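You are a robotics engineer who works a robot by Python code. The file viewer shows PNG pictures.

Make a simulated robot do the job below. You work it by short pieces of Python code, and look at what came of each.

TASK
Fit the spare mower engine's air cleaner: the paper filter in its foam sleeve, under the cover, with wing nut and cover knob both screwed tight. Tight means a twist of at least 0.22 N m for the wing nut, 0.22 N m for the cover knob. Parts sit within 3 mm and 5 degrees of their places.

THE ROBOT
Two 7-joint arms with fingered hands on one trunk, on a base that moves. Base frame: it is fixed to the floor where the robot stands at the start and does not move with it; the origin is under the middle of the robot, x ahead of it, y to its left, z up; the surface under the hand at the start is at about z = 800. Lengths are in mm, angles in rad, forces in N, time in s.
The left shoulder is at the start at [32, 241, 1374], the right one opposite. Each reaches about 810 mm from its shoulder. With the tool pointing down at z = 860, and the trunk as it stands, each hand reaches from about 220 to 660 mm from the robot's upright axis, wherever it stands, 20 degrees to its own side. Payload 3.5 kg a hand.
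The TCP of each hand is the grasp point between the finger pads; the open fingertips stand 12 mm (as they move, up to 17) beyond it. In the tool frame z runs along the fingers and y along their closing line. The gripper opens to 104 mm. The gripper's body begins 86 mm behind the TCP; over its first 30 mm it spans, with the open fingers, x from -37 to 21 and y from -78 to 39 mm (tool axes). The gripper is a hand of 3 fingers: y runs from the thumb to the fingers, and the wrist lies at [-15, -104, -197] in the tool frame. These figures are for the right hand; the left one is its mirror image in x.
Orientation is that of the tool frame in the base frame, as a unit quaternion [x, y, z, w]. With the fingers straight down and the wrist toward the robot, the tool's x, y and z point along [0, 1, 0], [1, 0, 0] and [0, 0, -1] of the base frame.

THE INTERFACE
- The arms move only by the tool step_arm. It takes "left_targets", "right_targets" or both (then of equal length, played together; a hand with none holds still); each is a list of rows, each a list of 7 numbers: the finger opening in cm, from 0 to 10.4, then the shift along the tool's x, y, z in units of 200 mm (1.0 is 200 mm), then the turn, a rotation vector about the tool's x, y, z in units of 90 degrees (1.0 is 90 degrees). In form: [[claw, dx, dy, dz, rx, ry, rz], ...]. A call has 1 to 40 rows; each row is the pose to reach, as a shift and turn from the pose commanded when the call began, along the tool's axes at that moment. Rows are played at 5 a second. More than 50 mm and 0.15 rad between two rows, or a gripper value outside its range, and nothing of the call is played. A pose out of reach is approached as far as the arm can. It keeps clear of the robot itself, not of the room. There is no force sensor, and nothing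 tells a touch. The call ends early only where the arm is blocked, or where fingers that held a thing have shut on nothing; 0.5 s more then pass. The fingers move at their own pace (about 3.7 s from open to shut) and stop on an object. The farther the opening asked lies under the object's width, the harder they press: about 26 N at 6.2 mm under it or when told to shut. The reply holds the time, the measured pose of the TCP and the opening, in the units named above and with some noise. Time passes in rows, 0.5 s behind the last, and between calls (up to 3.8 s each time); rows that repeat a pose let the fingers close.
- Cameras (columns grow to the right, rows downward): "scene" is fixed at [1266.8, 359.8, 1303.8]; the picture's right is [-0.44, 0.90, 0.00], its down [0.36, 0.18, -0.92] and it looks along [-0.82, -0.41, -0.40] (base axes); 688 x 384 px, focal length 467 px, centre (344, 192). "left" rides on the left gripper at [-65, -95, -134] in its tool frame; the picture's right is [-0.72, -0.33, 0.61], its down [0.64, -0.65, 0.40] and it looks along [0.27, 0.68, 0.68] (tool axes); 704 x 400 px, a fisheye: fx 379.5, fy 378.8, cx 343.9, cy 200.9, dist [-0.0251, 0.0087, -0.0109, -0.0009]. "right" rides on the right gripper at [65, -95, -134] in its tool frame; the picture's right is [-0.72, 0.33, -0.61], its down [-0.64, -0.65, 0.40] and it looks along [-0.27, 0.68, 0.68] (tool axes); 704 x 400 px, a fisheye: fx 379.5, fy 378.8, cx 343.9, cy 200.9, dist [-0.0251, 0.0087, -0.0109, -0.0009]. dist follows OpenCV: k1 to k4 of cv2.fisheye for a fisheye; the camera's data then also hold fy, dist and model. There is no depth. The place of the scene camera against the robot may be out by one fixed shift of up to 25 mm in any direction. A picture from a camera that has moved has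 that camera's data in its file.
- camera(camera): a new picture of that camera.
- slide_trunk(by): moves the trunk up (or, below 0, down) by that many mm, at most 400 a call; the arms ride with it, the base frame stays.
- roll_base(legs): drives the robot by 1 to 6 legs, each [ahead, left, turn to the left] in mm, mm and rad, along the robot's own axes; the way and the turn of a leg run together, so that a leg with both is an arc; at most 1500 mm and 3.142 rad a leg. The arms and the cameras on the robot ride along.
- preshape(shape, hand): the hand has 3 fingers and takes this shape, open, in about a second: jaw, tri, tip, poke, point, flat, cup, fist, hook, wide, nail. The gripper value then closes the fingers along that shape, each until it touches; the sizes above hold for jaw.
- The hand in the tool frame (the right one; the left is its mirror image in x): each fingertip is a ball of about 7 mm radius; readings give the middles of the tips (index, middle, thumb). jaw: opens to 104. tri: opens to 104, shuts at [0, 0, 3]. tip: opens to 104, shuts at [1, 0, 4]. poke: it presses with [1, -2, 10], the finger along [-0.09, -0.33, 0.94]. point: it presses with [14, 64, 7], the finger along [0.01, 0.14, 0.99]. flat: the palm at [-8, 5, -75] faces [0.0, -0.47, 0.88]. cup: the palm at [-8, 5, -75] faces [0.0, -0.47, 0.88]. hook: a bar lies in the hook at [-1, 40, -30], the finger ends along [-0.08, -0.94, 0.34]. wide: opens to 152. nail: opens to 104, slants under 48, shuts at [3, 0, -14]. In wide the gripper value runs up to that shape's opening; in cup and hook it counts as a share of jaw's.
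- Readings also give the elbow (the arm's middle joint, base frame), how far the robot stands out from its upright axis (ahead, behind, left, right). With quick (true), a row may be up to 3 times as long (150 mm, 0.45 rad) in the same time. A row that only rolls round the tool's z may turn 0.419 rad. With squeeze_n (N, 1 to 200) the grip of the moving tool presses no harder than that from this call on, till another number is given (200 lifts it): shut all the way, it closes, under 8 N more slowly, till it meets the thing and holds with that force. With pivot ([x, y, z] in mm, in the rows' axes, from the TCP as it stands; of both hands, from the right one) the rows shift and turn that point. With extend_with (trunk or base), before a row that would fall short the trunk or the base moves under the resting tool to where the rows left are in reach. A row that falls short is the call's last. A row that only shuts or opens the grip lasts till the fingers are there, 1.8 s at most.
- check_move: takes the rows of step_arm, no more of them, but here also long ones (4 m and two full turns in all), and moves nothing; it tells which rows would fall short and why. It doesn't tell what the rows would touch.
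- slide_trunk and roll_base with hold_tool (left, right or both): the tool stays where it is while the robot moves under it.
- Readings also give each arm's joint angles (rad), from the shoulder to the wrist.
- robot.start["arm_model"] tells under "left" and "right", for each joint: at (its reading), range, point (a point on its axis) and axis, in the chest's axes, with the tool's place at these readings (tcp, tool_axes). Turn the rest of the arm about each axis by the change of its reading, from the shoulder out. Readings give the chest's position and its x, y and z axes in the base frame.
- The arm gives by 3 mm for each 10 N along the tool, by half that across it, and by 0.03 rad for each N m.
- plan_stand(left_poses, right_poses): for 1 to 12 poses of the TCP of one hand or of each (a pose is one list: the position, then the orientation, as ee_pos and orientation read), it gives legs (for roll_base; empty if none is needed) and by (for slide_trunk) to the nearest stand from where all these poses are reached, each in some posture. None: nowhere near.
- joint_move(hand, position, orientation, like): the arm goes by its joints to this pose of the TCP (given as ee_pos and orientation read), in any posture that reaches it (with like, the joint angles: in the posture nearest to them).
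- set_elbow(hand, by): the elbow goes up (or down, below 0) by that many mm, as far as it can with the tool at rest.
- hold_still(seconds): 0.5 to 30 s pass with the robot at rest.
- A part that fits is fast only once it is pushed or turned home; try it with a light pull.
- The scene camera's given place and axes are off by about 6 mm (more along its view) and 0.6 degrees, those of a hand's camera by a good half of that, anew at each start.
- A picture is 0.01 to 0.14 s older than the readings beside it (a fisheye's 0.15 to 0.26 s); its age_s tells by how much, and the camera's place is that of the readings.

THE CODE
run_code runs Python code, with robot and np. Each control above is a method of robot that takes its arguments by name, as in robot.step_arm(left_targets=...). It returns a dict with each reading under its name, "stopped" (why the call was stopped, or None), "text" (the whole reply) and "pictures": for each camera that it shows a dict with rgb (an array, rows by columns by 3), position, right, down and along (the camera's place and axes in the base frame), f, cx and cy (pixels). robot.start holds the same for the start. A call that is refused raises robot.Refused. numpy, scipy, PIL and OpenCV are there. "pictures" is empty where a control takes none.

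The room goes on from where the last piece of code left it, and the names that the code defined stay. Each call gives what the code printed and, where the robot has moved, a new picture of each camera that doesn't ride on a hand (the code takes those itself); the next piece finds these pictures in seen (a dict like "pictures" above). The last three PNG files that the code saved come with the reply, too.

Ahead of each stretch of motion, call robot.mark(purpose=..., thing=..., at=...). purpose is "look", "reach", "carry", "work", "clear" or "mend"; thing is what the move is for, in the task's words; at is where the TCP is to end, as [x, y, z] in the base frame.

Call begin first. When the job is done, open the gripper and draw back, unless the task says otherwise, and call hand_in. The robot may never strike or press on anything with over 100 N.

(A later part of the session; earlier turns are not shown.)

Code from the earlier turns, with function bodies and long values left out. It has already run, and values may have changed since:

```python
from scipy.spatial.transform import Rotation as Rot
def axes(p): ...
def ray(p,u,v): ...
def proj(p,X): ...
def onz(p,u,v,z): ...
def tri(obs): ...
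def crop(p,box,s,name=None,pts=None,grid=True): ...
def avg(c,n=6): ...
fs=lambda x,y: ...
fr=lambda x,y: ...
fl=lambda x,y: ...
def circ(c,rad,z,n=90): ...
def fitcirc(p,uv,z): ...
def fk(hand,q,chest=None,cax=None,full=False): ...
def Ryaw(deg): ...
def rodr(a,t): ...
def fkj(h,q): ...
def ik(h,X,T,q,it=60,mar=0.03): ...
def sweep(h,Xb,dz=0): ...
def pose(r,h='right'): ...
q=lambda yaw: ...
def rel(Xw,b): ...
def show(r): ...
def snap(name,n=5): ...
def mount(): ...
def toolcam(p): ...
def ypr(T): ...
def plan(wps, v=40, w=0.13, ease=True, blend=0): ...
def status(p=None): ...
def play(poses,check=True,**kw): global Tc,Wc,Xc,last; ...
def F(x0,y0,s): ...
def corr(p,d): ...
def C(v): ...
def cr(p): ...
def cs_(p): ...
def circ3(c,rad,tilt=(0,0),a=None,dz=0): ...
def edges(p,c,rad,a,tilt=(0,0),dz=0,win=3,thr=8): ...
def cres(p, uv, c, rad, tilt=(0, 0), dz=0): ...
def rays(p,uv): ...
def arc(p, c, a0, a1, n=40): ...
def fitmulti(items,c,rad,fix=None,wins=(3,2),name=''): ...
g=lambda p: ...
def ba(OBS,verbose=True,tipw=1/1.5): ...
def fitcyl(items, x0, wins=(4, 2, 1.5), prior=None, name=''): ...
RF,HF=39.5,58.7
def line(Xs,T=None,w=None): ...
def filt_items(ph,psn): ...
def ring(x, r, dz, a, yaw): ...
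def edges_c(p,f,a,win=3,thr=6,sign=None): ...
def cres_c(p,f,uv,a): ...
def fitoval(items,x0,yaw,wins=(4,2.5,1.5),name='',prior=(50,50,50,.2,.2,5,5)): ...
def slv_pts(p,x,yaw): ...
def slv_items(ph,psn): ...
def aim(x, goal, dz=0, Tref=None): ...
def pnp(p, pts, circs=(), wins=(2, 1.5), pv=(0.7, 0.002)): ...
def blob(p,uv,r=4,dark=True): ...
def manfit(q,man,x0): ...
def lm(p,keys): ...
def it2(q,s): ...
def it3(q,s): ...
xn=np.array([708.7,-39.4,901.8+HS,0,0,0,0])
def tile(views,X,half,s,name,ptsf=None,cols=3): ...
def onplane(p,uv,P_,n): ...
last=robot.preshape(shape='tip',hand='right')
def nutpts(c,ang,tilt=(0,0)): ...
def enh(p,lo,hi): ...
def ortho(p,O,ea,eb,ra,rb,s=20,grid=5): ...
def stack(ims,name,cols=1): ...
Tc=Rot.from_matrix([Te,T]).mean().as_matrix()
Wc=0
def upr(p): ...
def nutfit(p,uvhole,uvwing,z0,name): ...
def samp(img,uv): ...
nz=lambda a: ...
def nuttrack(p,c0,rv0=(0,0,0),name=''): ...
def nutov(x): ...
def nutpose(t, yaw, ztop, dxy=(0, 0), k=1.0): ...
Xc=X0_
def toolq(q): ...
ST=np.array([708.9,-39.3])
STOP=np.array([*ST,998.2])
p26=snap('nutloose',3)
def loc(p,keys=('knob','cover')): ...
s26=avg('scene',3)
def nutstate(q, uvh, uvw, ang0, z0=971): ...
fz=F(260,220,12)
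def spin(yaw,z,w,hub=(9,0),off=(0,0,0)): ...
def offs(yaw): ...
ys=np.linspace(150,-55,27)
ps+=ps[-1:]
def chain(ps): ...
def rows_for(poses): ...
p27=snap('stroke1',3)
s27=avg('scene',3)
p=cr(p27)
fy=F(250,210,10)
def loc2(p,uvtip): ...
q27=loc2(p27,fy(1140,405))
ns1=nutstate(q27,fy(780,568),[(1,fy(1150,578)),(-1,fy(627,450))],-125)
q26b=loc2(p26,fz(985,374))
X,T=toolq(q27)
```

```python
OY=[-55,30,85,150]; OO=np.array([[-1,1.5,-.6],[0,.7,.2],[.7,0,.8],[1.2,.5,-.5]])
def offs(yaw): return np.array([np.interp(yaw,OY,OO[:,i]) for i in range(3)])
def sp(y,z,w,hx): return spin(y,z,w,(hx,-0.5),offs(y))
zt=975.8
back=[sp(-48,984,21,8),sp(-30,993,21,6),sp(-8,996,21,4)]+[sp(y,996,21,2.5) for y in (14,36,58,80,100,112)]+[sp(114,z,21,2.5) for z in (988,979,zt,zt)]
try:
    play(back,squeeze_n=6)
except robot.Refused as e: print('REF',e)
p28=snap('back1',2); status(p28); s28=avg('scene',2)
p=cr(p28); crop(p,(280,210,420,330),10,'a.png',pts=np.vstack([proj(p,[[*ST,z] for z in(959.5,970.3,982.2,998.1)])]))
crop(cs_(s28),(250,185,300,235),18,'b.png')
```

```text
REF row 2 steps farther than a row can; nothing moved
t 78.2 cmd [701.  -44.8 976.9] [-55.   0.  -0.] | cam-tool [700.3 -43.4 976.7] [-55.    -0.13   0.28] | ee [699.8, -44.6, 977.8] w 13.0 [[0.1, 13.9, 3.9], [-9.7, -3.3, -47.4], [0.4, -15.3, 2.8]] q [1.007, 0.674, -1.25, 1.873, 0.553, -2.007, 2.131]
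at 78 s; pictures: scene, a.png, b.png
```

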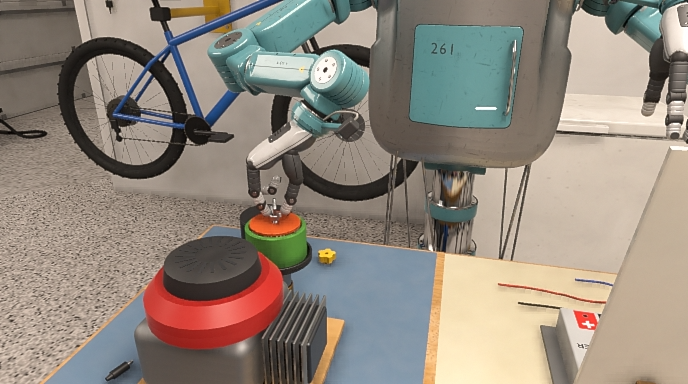

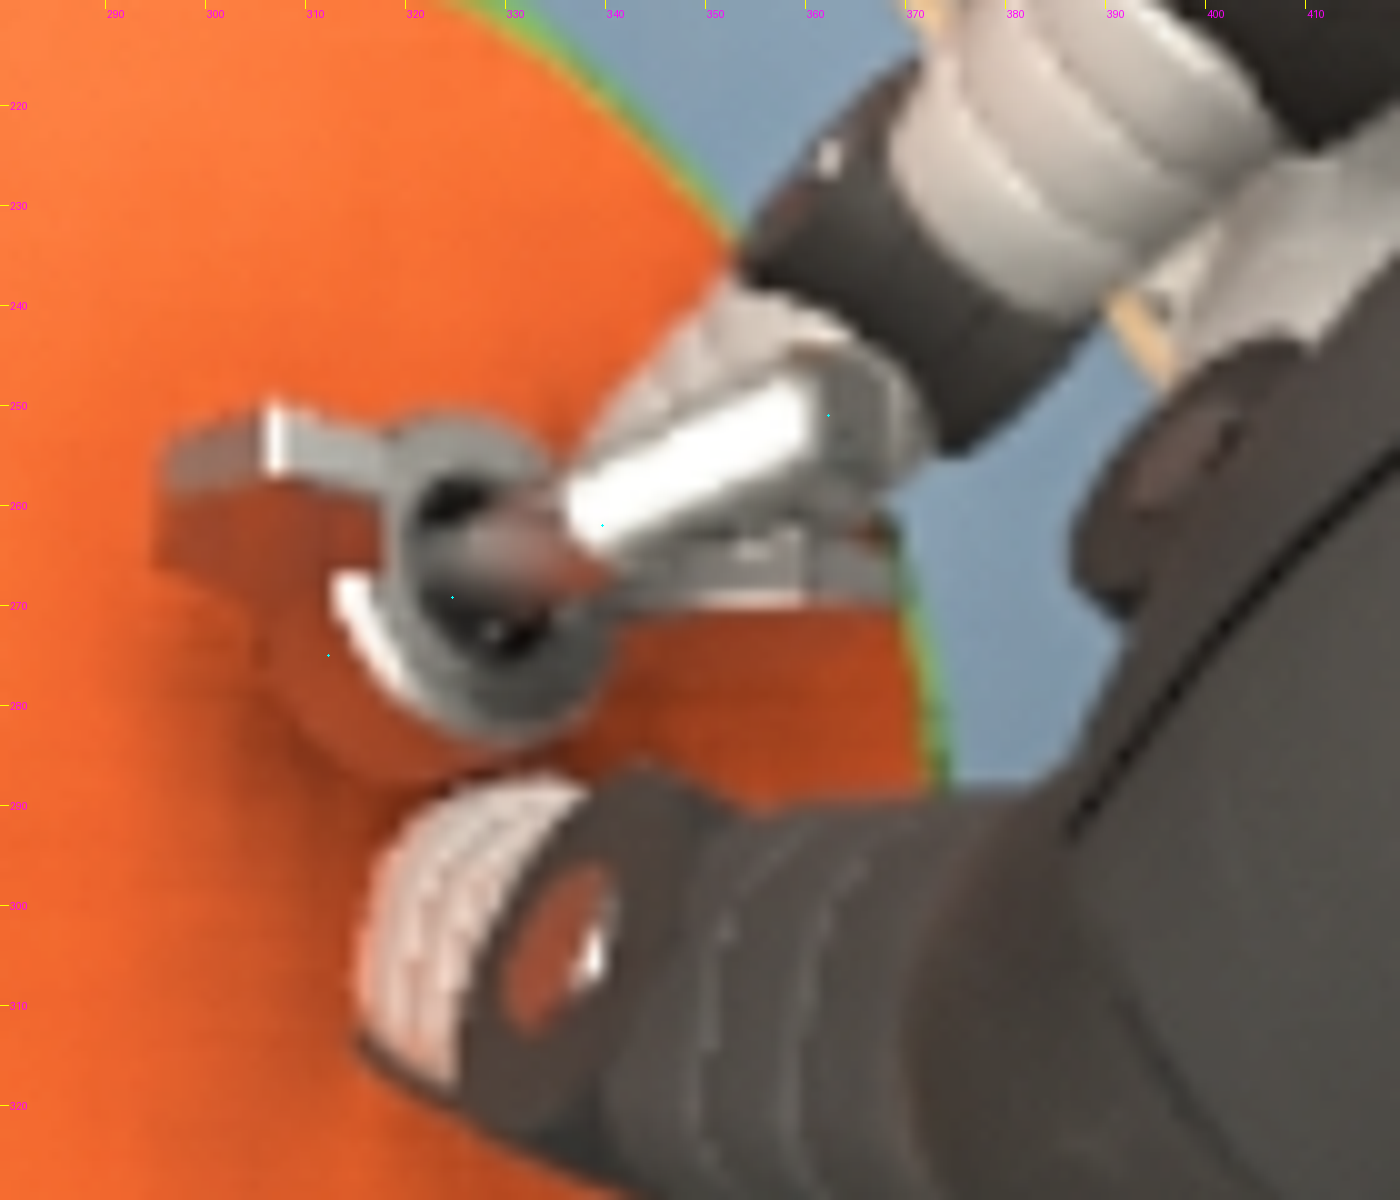

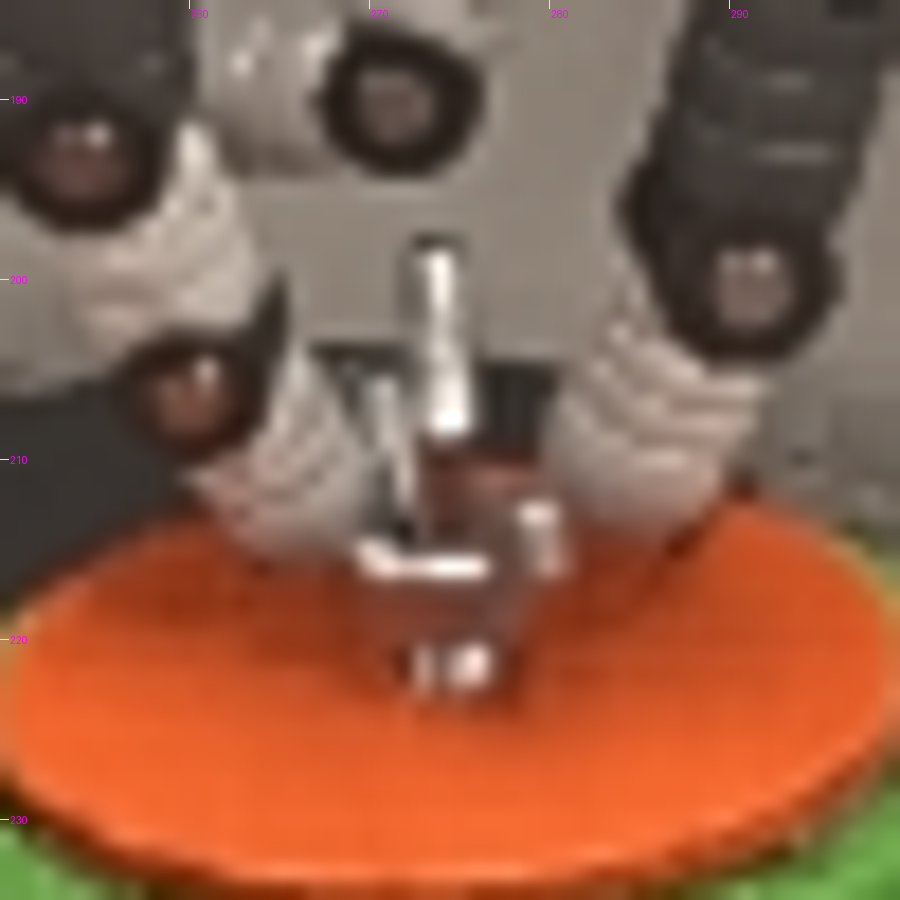

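```python
def hop(y1,z1,w,hx,zup):
    y0=ypr(Tc)[0]; y0=y0+360 if y0<-120 else y0
    top=np.array([*ST,zup])-offs((y0+y1)/2); end=sp(y1,z1,w,hx)
    ps=[(Xc+(top-Xc)*np.array([f*f,f*f,f]),Ryaw(y0+8*(i+1)),w) for i,f in enumerate((.3,.7,1))]
    n=int(np.ceil((y1-8-y0-24)/22)); ps+=[(top,Ryaw(y),w) for y in np.linspace(y0+24,y1-8,n+1)[1:]]
    ps+=[(top+(end[0]-top)*np.array([min(1,2*f),min(1,2*f),f]),end[1],w) for f in (.15,.5,.85,1,1)]
    return ps
play(hop(116,zt,21,2.5,996),squeeze_n=6)
p28=snap('back1',2); status(p28); s28=avg('scene',2)
p=cr(p28); crop(p,(280,210,420,330),10,'a.png',pts=np.vstack([proj(p,[[*ST,z] for z in(959.5,970.3,982.2,998.1)])]))
crop(cs_(s28),(250,185,300,235),18,'b.png')
```

```text
t 81.4 cmd [710.  -38.  975.6] [116.   0.  -0.] | cam-tool [709.3 -36.5 975.9] [ 1.1595e+02 -1.1000e-01  6.0000e-02] | ee [709.0, -36.7, 976.8] w 22.5 [[1.0, 16.6, 3.4], [-9.7, -3.3, -47.4], [-0.2, -18.4, 2.2]] q [1.234, 0.834, -1.401, 1.29, 2.011, -1.297, -1.532]
at 81 s; pictures: scene, a.png, b.png
```

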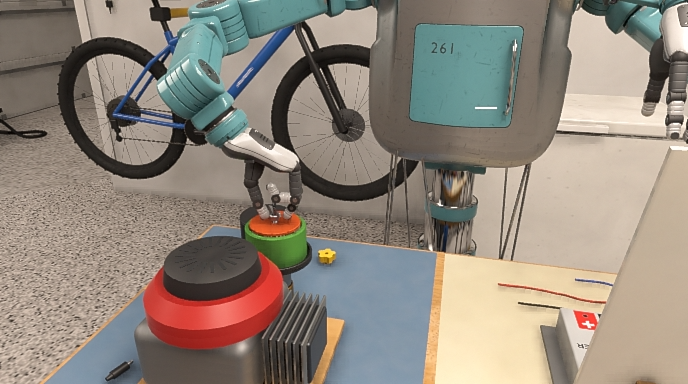

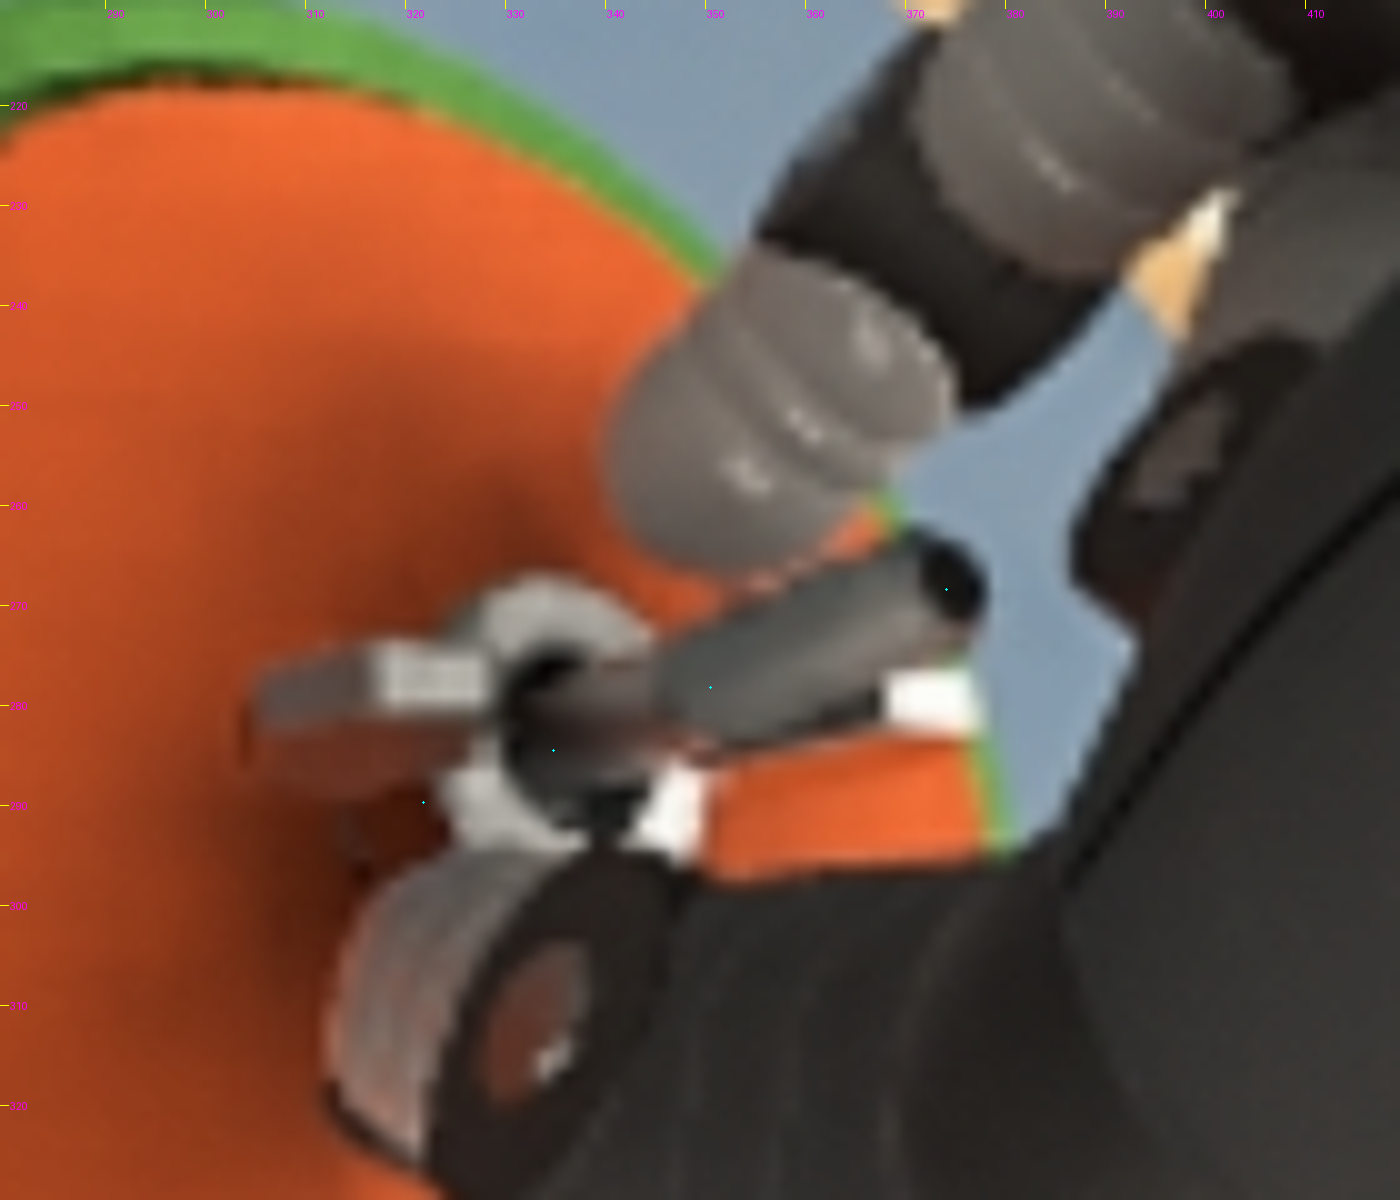

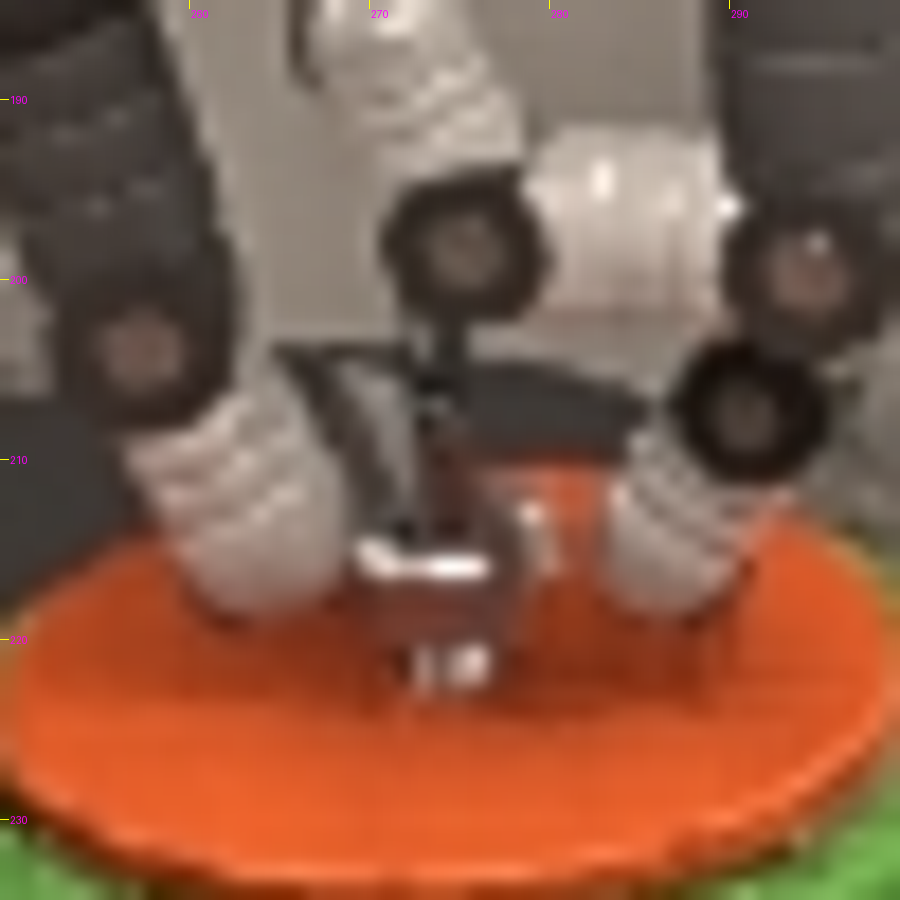

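```python
fx=F(280,210,10)
q28=loc2(p28,fx(950,580)); _=nutstate(q28,fx(578,742),[(1,fx(932,702)),(-1,fx(430,678))],60); X,T=toolq(q28); print((X-Xc).round(1))
OY=[-55,30,116,150]; OO=np.array([[-1,1.5,-.6],[0,.7,.2],(X-Xc),[1.2,.5,-.5]])
ys=np.linspace(116,-32,19)
ps=[sp(112,975,21,2),sp(112,975,0,2)]+[sp(y,974.6-1.5*i/17,0,2) for i,y in enumerate(np.linspace(104,-32,18))]; ps+=ps[-1:]
play(ps,squeeze_n=6)
p29=snap('stroke2',2); status(p29); s29=avg('scene',3)
p=cr(p29); crop(p,(280,210,420,330),10,'a.png',pts=np.vstack([proj(p,[[*ST,z] for z in(959.5,970.3,982.2,998.1)])]))
stack([crop(s27,(255,195,295,230),18),crop(s29,(255,195,295,230),18)],'b.png',2)
```

```text
pnp [ 0.3  -0.35 -0.  ] [0.05 0.   0.07] [[-0.0, 0.1]] [0.17]
nut [709.1 -39.3 971.4] dir,pitch [60.3 -0.5] [ 0.5 -0.2  0.1 -0.1  0.4  0.1 -0.1 -1.   0.1]
[-0.5  1.2  0.3]
t 86.4 cmd [709.  -42.5 973.5] [-32.   0.  -0.] | cam-tool [707.5 -42.7 974.3] [-31.99   0.05   0.28] | ee [707.6, -43.8, 974.7] w 11.7 [[1.3, 12.9, 4.1], [-8.8, -2.3, -59.0], [0.2, -12.5, 3.1]] q [1.045, 0.812, -1.346, 1.983, 0.513, -1.73, 1.85]
at 86 s; pictures: scene, a.png, b.png
```

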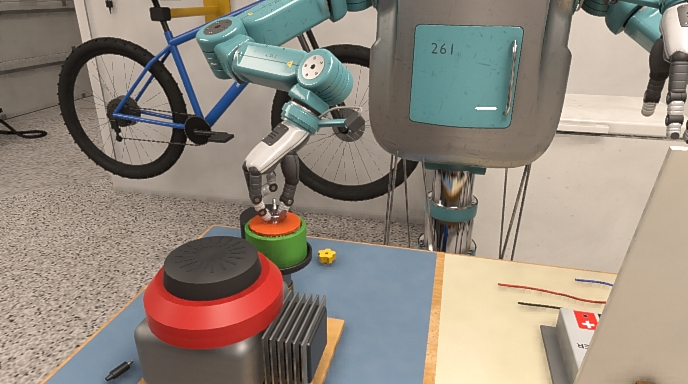

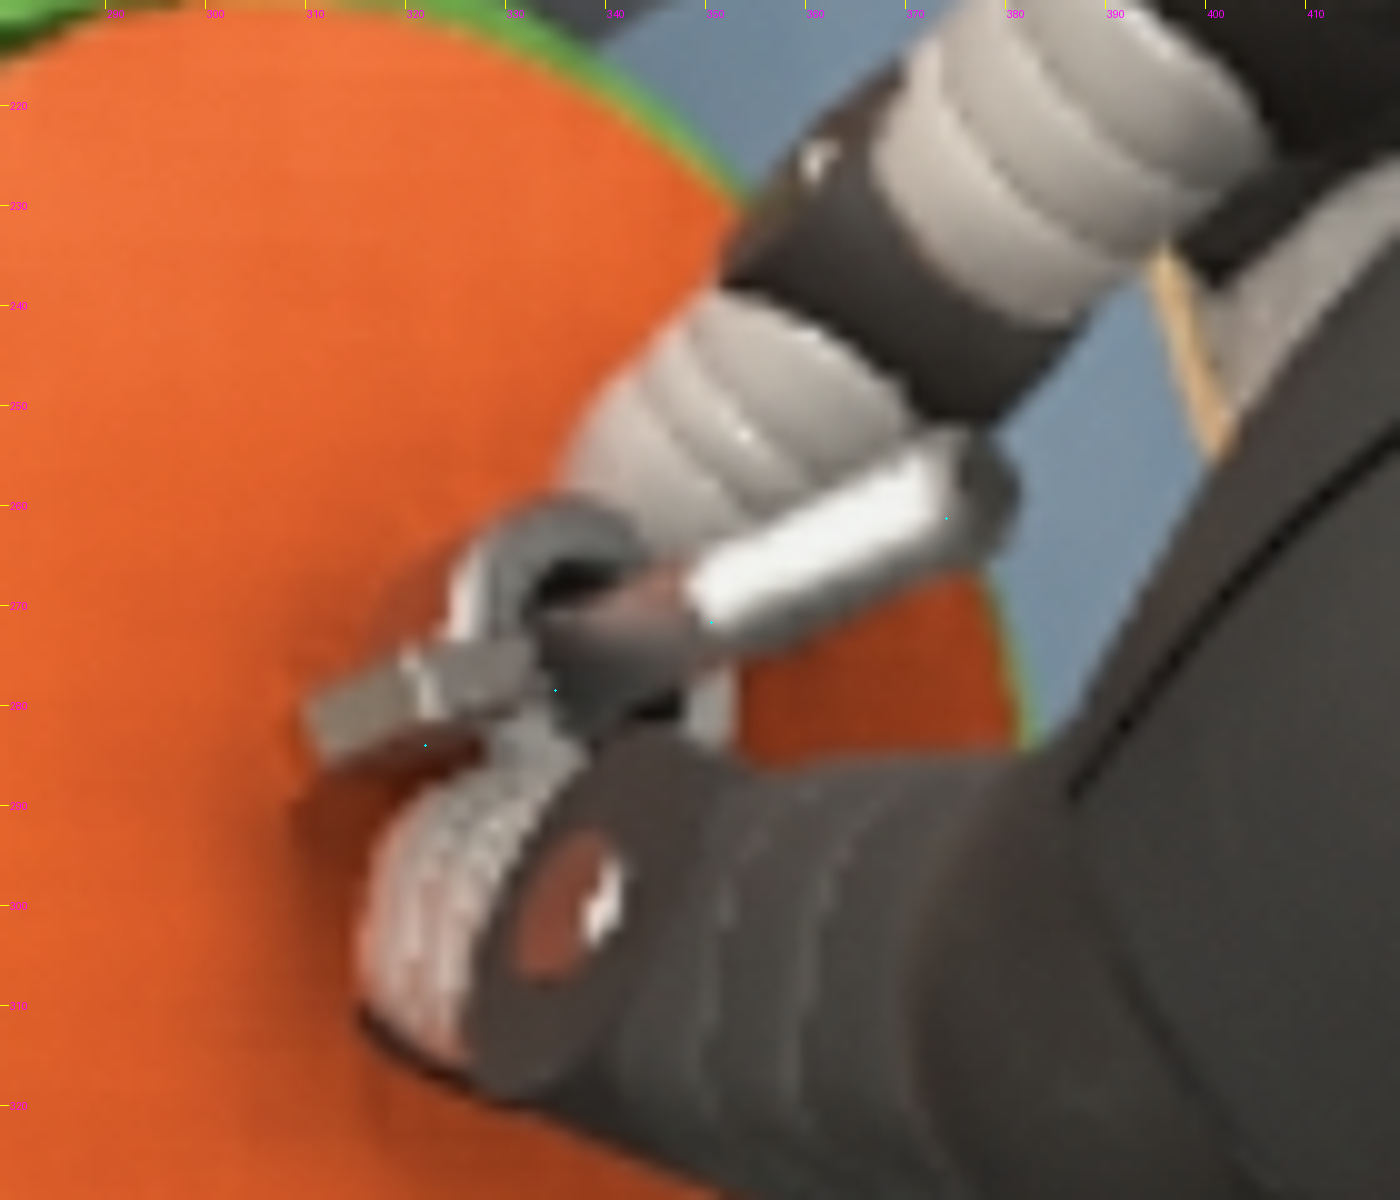

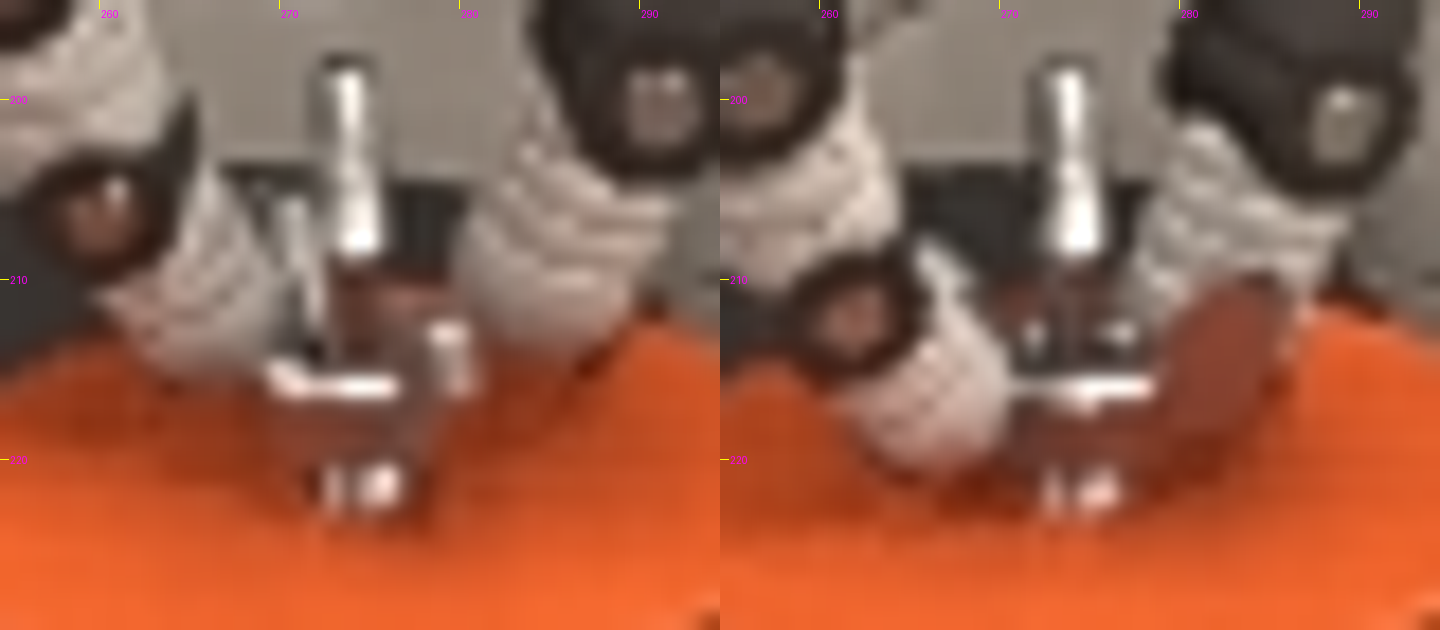

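```python
q29=loc2(p29,fx(980,487)); ns2=nutstate(q29,fx(602,645),[(-1,fx(478,677))],-72); X,T=toolq(q29); print((X-Xc).round(1),T.T@(ns2[:3]-X))
for s_ in (s26,s27,s28,s29): print(s_['rgb'][213:226,274:277,1].mean(1).round())
```

```text
pnp [-1.27  1.09 -0.58] [ 0.05 -0.07  0.26] [[-0.0, 0.3]] [0.66]
nut [709.3 -39.1 972. ] dir,pitch [-70.5  -1.8] [ 0.  -0.   1.   0.4 -0.3  0.3  0.7]
[-2.6  1.2  0. ] [3.37826876 1.2903265  1.57999404]
[158. 156. 157. 143. 126.  97.  54.  56. 159. 130.  66.  51.  70.]
[ 61.  56.  91. 239.  93.  61.  64.  73. 152. 146.  81.  70.  82.]
[ 52.  48.  90. 237.  89.  57.  61.  68. 135. 126.  72.  66.  75.]
[ 83.  53.  84. 231. 138.  66.  62.  65. 104. 154. 102.  81.  89.]
at 86 s; pictures: none, as the robot has not moved
```

```python
OY=[-55,-32,30,116,150]; OO=np.array([[-1,1.5,-.6],[-1.5,1,0],[-.5,.8,.2],[-.5,1.2,.3],[.3,.9,-.2]])
def roll(y1,w,step=18,hx=2,pre=(),**kw):
    # pure roll about the stud (pivot) from the present yaw to y1
    global Xc,Tc,Wc,last
    y0=ypr(Tc)[0]; y0=y0+360 if y0<-120 else y0
    n=int(np.ceil(abs(y1-y0)/step+1)); s=np.ones(n); s[0]=s[-1]=.5; d=np.cumsum(s)/s.sum()*(y0-y1)
    rows=[[w/10,0,0,0,0,0,0]]*len(pre)+[[w/10,0,0,0,0,0,float(a/90)] for a in np.r_[d,d[-1]]]
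    pv=np.array([hx,-.5,0.]); c=Xc+Tc@pv
    last=robot.step_arm(right_targets=rows,pivot=pv.tolist(),**kw)
    Tc=Tc@Rot.from_euler('z',y0-y1,degrees=True).as_matrix(); Xc=c-Tc@pv; Wc=w
    if last['stopped']: print('STOPPED',last['text'])
ps=[(Xc,Tc,21)]+hop(158,974,21,2,995)[:-1]; ps+=[(ps[-1][0],ps[-1][1],0)]
play(ps,squeeze_n=6); status()
try: roll(-32,0)
except robot.Refused as e:
    print('REF',e); ps=[sp(y,974-1.*i/22,0,2) for i,y in enumerate(np.linspace(150,-32,23))]; play(ps+ps[-1:])
p30=snap('stroke3',2); status(p30); s30=avg('scene',3)
p=cr(p30); crop(p,(280,210,420,330),10,'a.png',pts=np.vstack([proj(p,[[*ST,z] for z in(959.5,970.3,982.2,998.1)])]))
stack([crop(s29,(255,195,295,230),18),crop(s30,(255,195,295,230),18)],'b.png',2)
print(s30['rgb'][213:226,274:277,1].mean(1).round())
```

```text
t 92.1 cmd [708.9 -38.2 974.2] [158.   0.  -0.] | cam-tool [710.1 -37.1 975.6] [ 1.5772e+02 -4.0000e-02 -1.0000e-02] | ee [709.2, -37.9, 975.3] w 10.5 [[1.4, 11.8, 3.7], [-8.3, -3.7, -52.6], [-0.1, -14.2, 2.5]] q [1.353, 0.564, -1.548, 0.955, 1.981, -1.709, -2.183]
t 95.0 cmd [708.  -42.2 974.2] [-32.   0.  -0.] | cam-tool [706.8 -43.2 974. ] [-3.178e+01  1.300e-01  1.000e-02] | ee [706.9, -44.1, 974.4] w 10.5 [[0.7, 12.7, 4.2], [-8.3, -1.1, -59.0], [-0.3, -13.6, 2.7]] q [1.089, 0.815, -1.401, 1.981, 0.536, -1.714, 1.874]
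[ 83.  66.  75. 188. 235.  88.  60.  63.  74. 164. 105.  81.  89.]
at 95 s; pictures: scene, a.png, b.png
```

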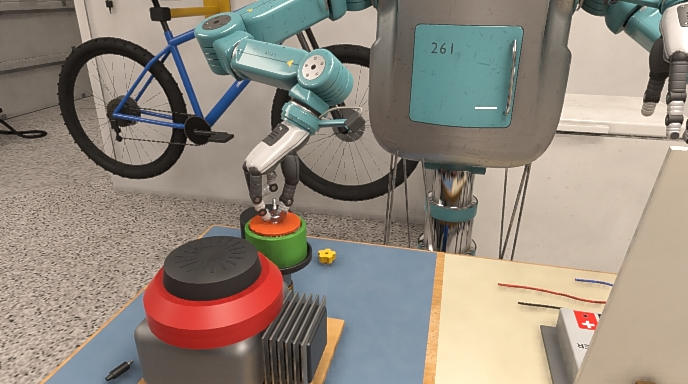

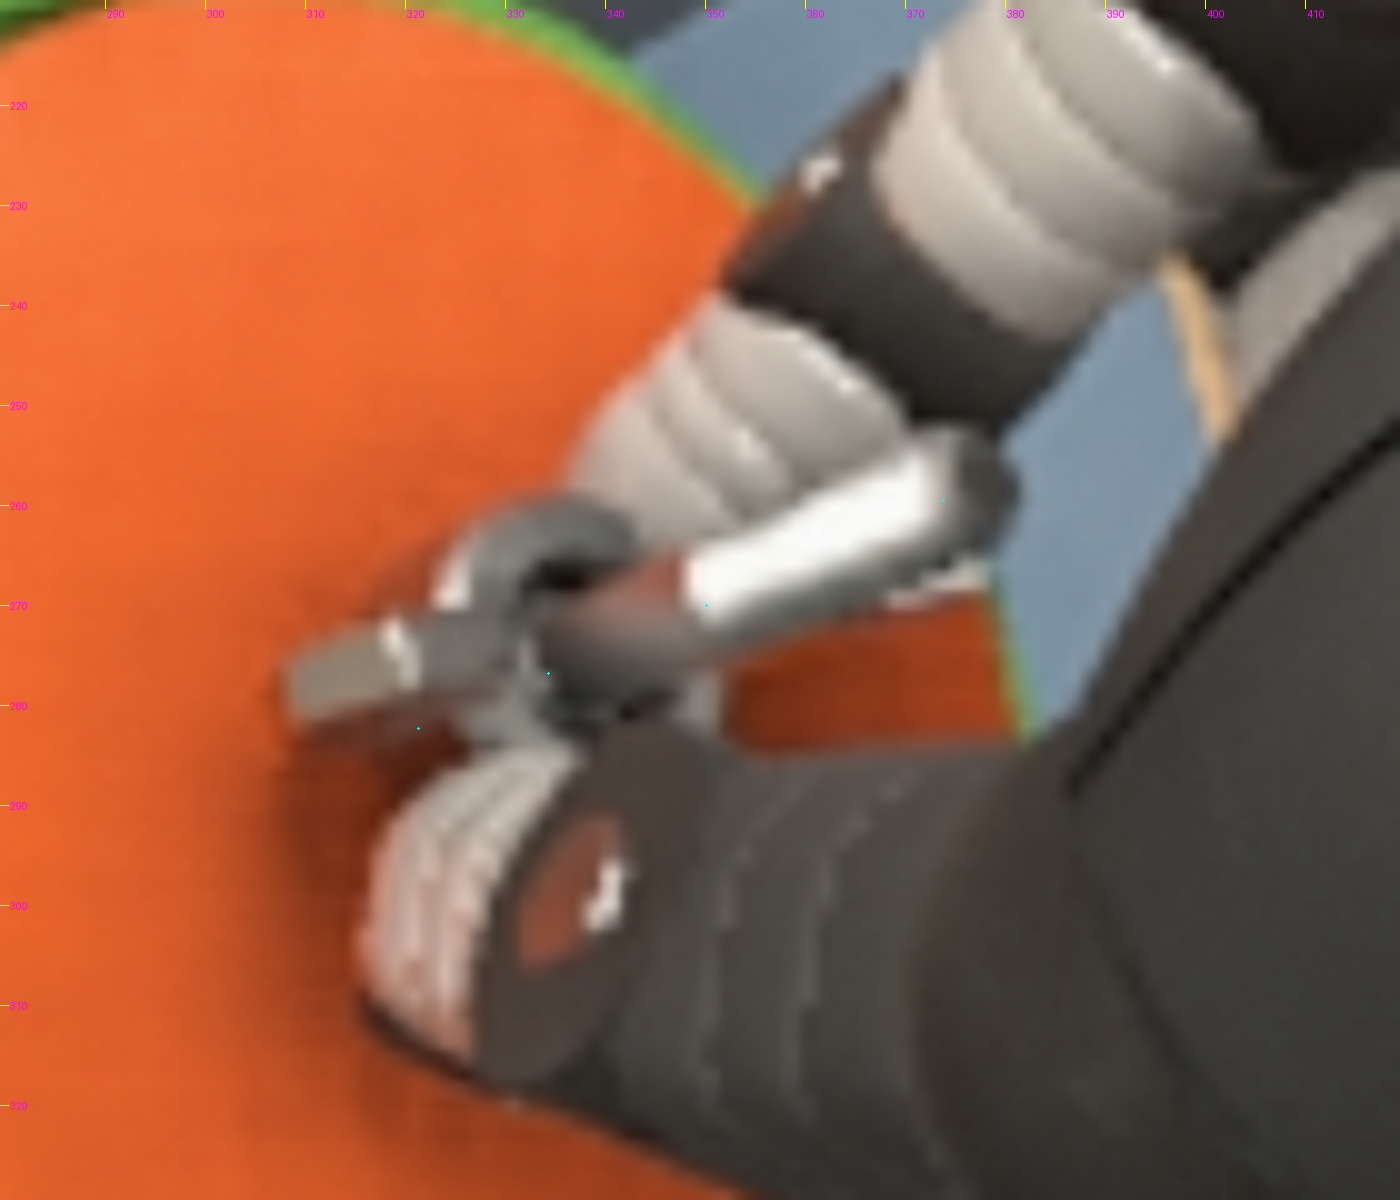

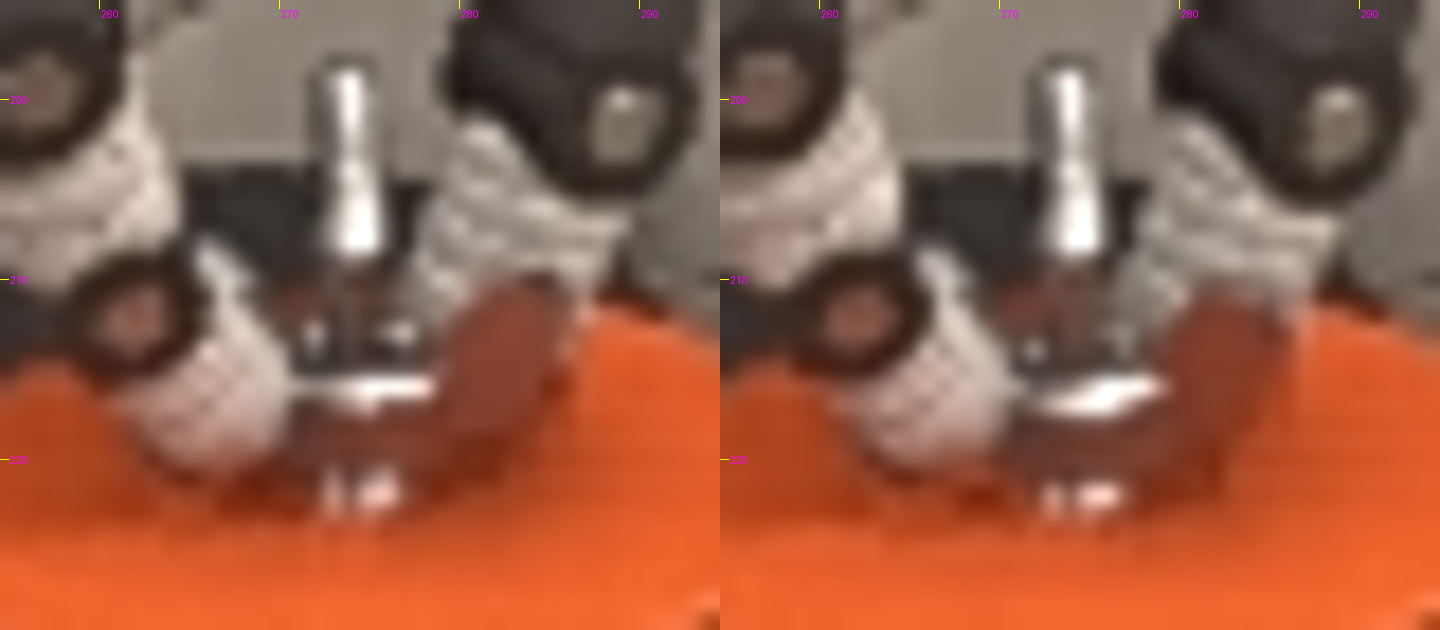

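```python
PVT=np.array([2,-.5,0.])
def playpv(seq,pv,**kw):
    # seq: (pivot position, yaw, width); the tool stays vertical
    global Xc,Tc,Wc,last
    y0=ypr(Tc)[0]; y0=y0+360 if y0<-120 else y0; c=Xc+Tc@pv
    rows=[[w/10,*[float(v) for v in Tc.T@(np.array(X)-c)/200],0,0,float((y0-y)/90)] for X,y,w in seq]
    last=robot.step_arm(right_targets=rows,pivot=pv.tolist(),**kw)
    X,y,w=seq[-1]; Tc=Tc@Rot.from_euler('z',y0-y,degrees=True).as_matrix(); Xc=np.array(X)-Tc@pv; Wc=w
    if last['stopped']: print('STOPPED',last['text']); raise RuntimeError('stopped')
def turn_seq(c,y0,y1,w,step=18):
    n=int(np.ceil(abs(y1-y0)/step+1)); s=np.ones(n); s[0]=s[-1]=.5
    return [(c,y0+(y1-y0)*f,w) for f in np.cumsum(s)/s.sum()]
def cur(pv):
    y0=ypr(Tc)[0]; return Xc+Tc@pv,(y0+360 if y0<-120 else y0)
def nut_stroke(ya,yb,z,step=18):
    c,y0=cur(PVT); c1=np.array([ST[0]+0.3,ST[1]-0.7,z]); top=c1+[0,0,21]
    seq=[(c,y0,21)]+[(c+(top-c)*f,y0+8*(i+1),21) for i,f in enumerate((.3,.7,1))]
    n=int(np.ceil((ya-8-y0-24)/22)); seq+=[(top,y,21) for y in np.linspace(y0+24,ya-8,n+1)[1:]]
    seq+=[(top+(c1-top)*f,ya,21) for f in (.15,.5,.85,1)]+[(c1,ya,0)]+turn_seq(c1,ya,yb,0,step)
    playpv(seq+seq[-1:],PVT)
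def look(name):
    p=snap(name,2); s=avg('scene',3); status(p); print(s['rgb'][213:226,274:277,1].mean(1).round()); return p,s
nut_stroke(152,-32,973.4); p31,s31=look('stroke4')
nut_stroke(152,-32,972.8); p32,s32=look('stroke5')
stack([crop(p,(290,235,400,315),6) for p in(p30,p31,p32)],'a.png',3)
stack([crop(s,(255,195,295,230),14) for s in(s30,s31,s32)],'b.png',3)
```

```text
t 103.0 cmd [708.6 -42.  973.4] [-32.   0.  -0.] | cam-tool [706.5 -42.2 974. ] [-32.15  -0.27   0.31] | ee [707.3, -43.2, 972.2] w 9.9 [[0.7, 12.7, 4.2], [-8.3, -1.1, -59.0], [-1.1, -12.8, 2.9]] q [1.087, 0.813, -1.401, 1.981, 0.529, -1.712, 1.887]
[ 78.  85.  71. 144. 231.  88.  60.  63.  70. 132. 102.  80.  88.]
t 111.6 cmd [708.6 -42.  972.8] [-32.   0.  -0.] | cam-tool [708.1 -41.1 972.6] [-31.86  -0.43   0.08] | ee [707.8, -41.3, 973.5] w 15.5 [[-0.6, 14.2, 3.6], [-8.6, -2.9, -57.7], [1.2, -15.2, 2.5]] q [1.07, 0.806, -1.384, 1.977, 0.513, -1.719, 1.869]
[ 67.  76.  94. 199. 220. 135.  65.  60.  67. 130. 119.  84.  86.]
at 112 s; pictures: scene, a.png, b.png
```

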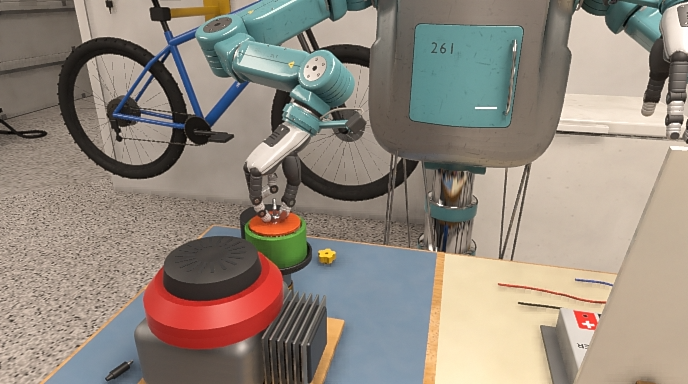

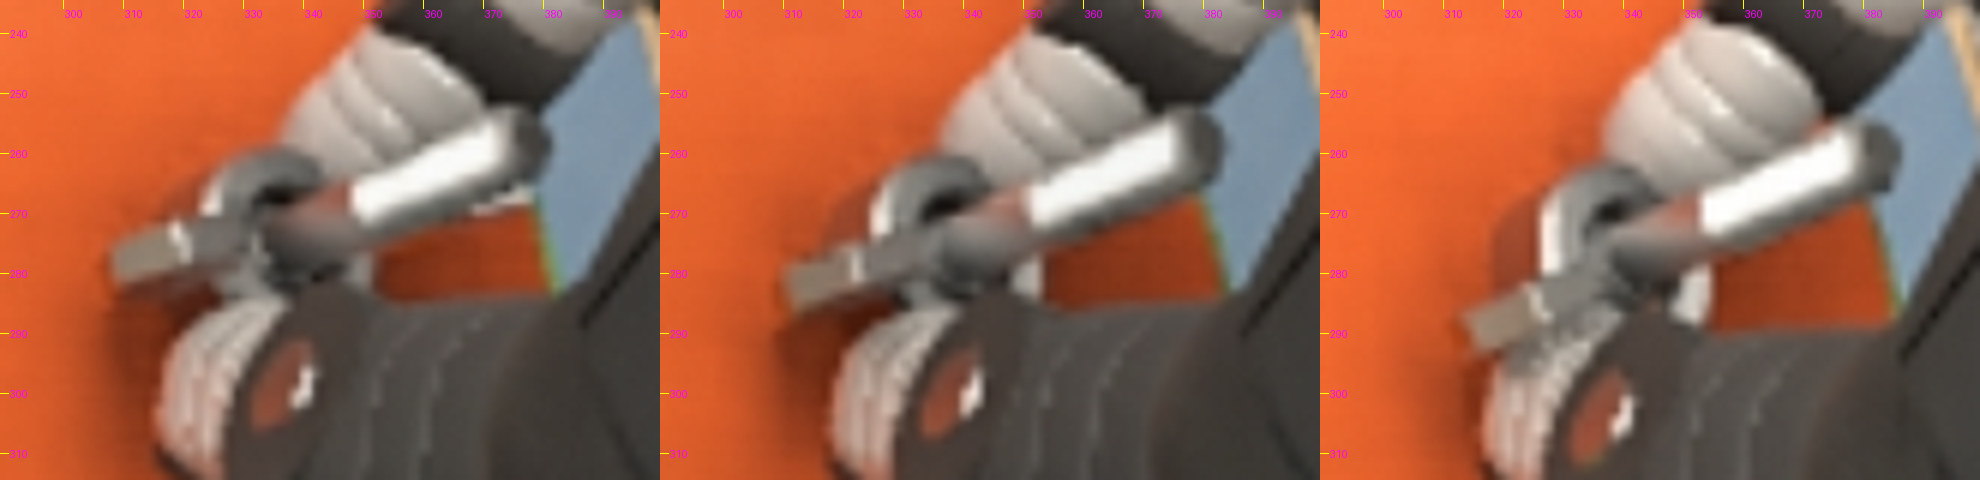

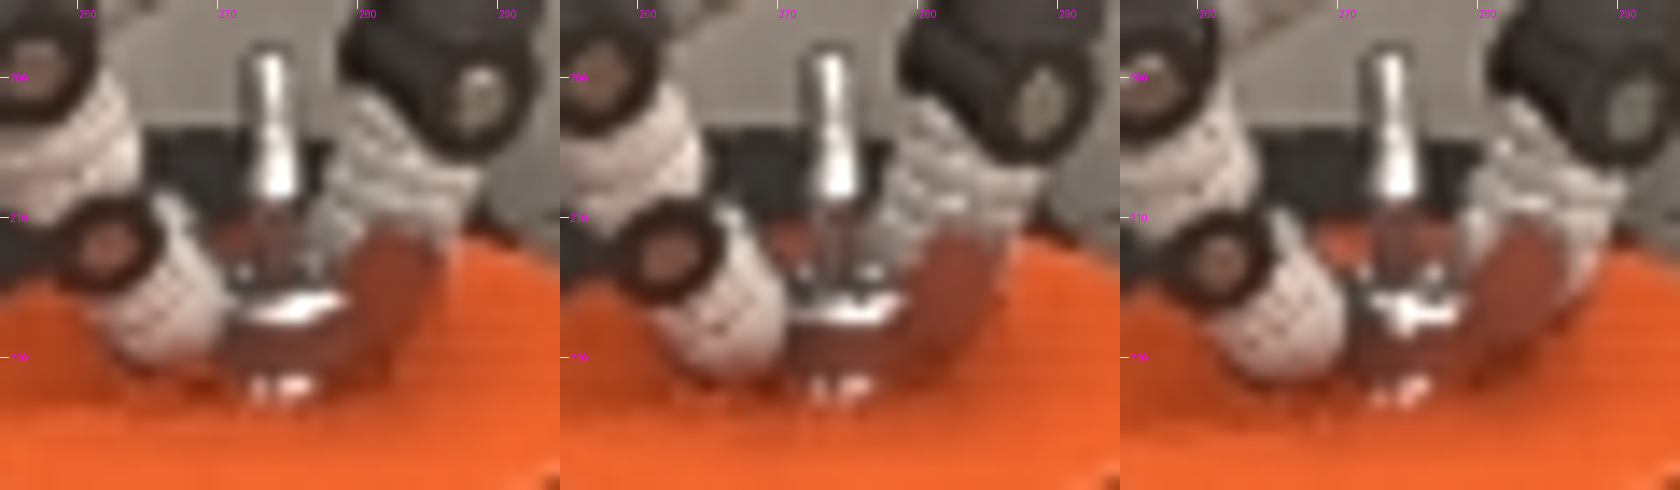

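```python
p32=avg('right',6); s32=avg('scene',8); status(p32)
stack([crop(enh(p,20,200),(295,240,395,315),9) for p in(p29,p30,p31,p32)],'a.png',2)
stack([crop(s,(257,198,293,228),24) for s in(s29,s30,s31,s32)],'b.png',2)
stack([crop(p,(150,150,470,400),3) for p in(p30,p32)],'c.png',2)
```

```text
t 111.6 cmd [708.6 -42.  972.8] [-32.   0.  -0.] | cam-tool [708.1 -41.1 972.6] [-31.86  -0.43   0.08] | ee [707.8, -41.3, 973.5] w 15.5 [[-0.6, 14.2, 3.6], [-8.6, -2.9, -57.7], [1.2, -15.2, 2.5]] q [1.07, 0.806, -1.384, 1.977, 0.513, -1.719, 1.869]
at 112 s; pictures: a.png, b.png, c.png
```

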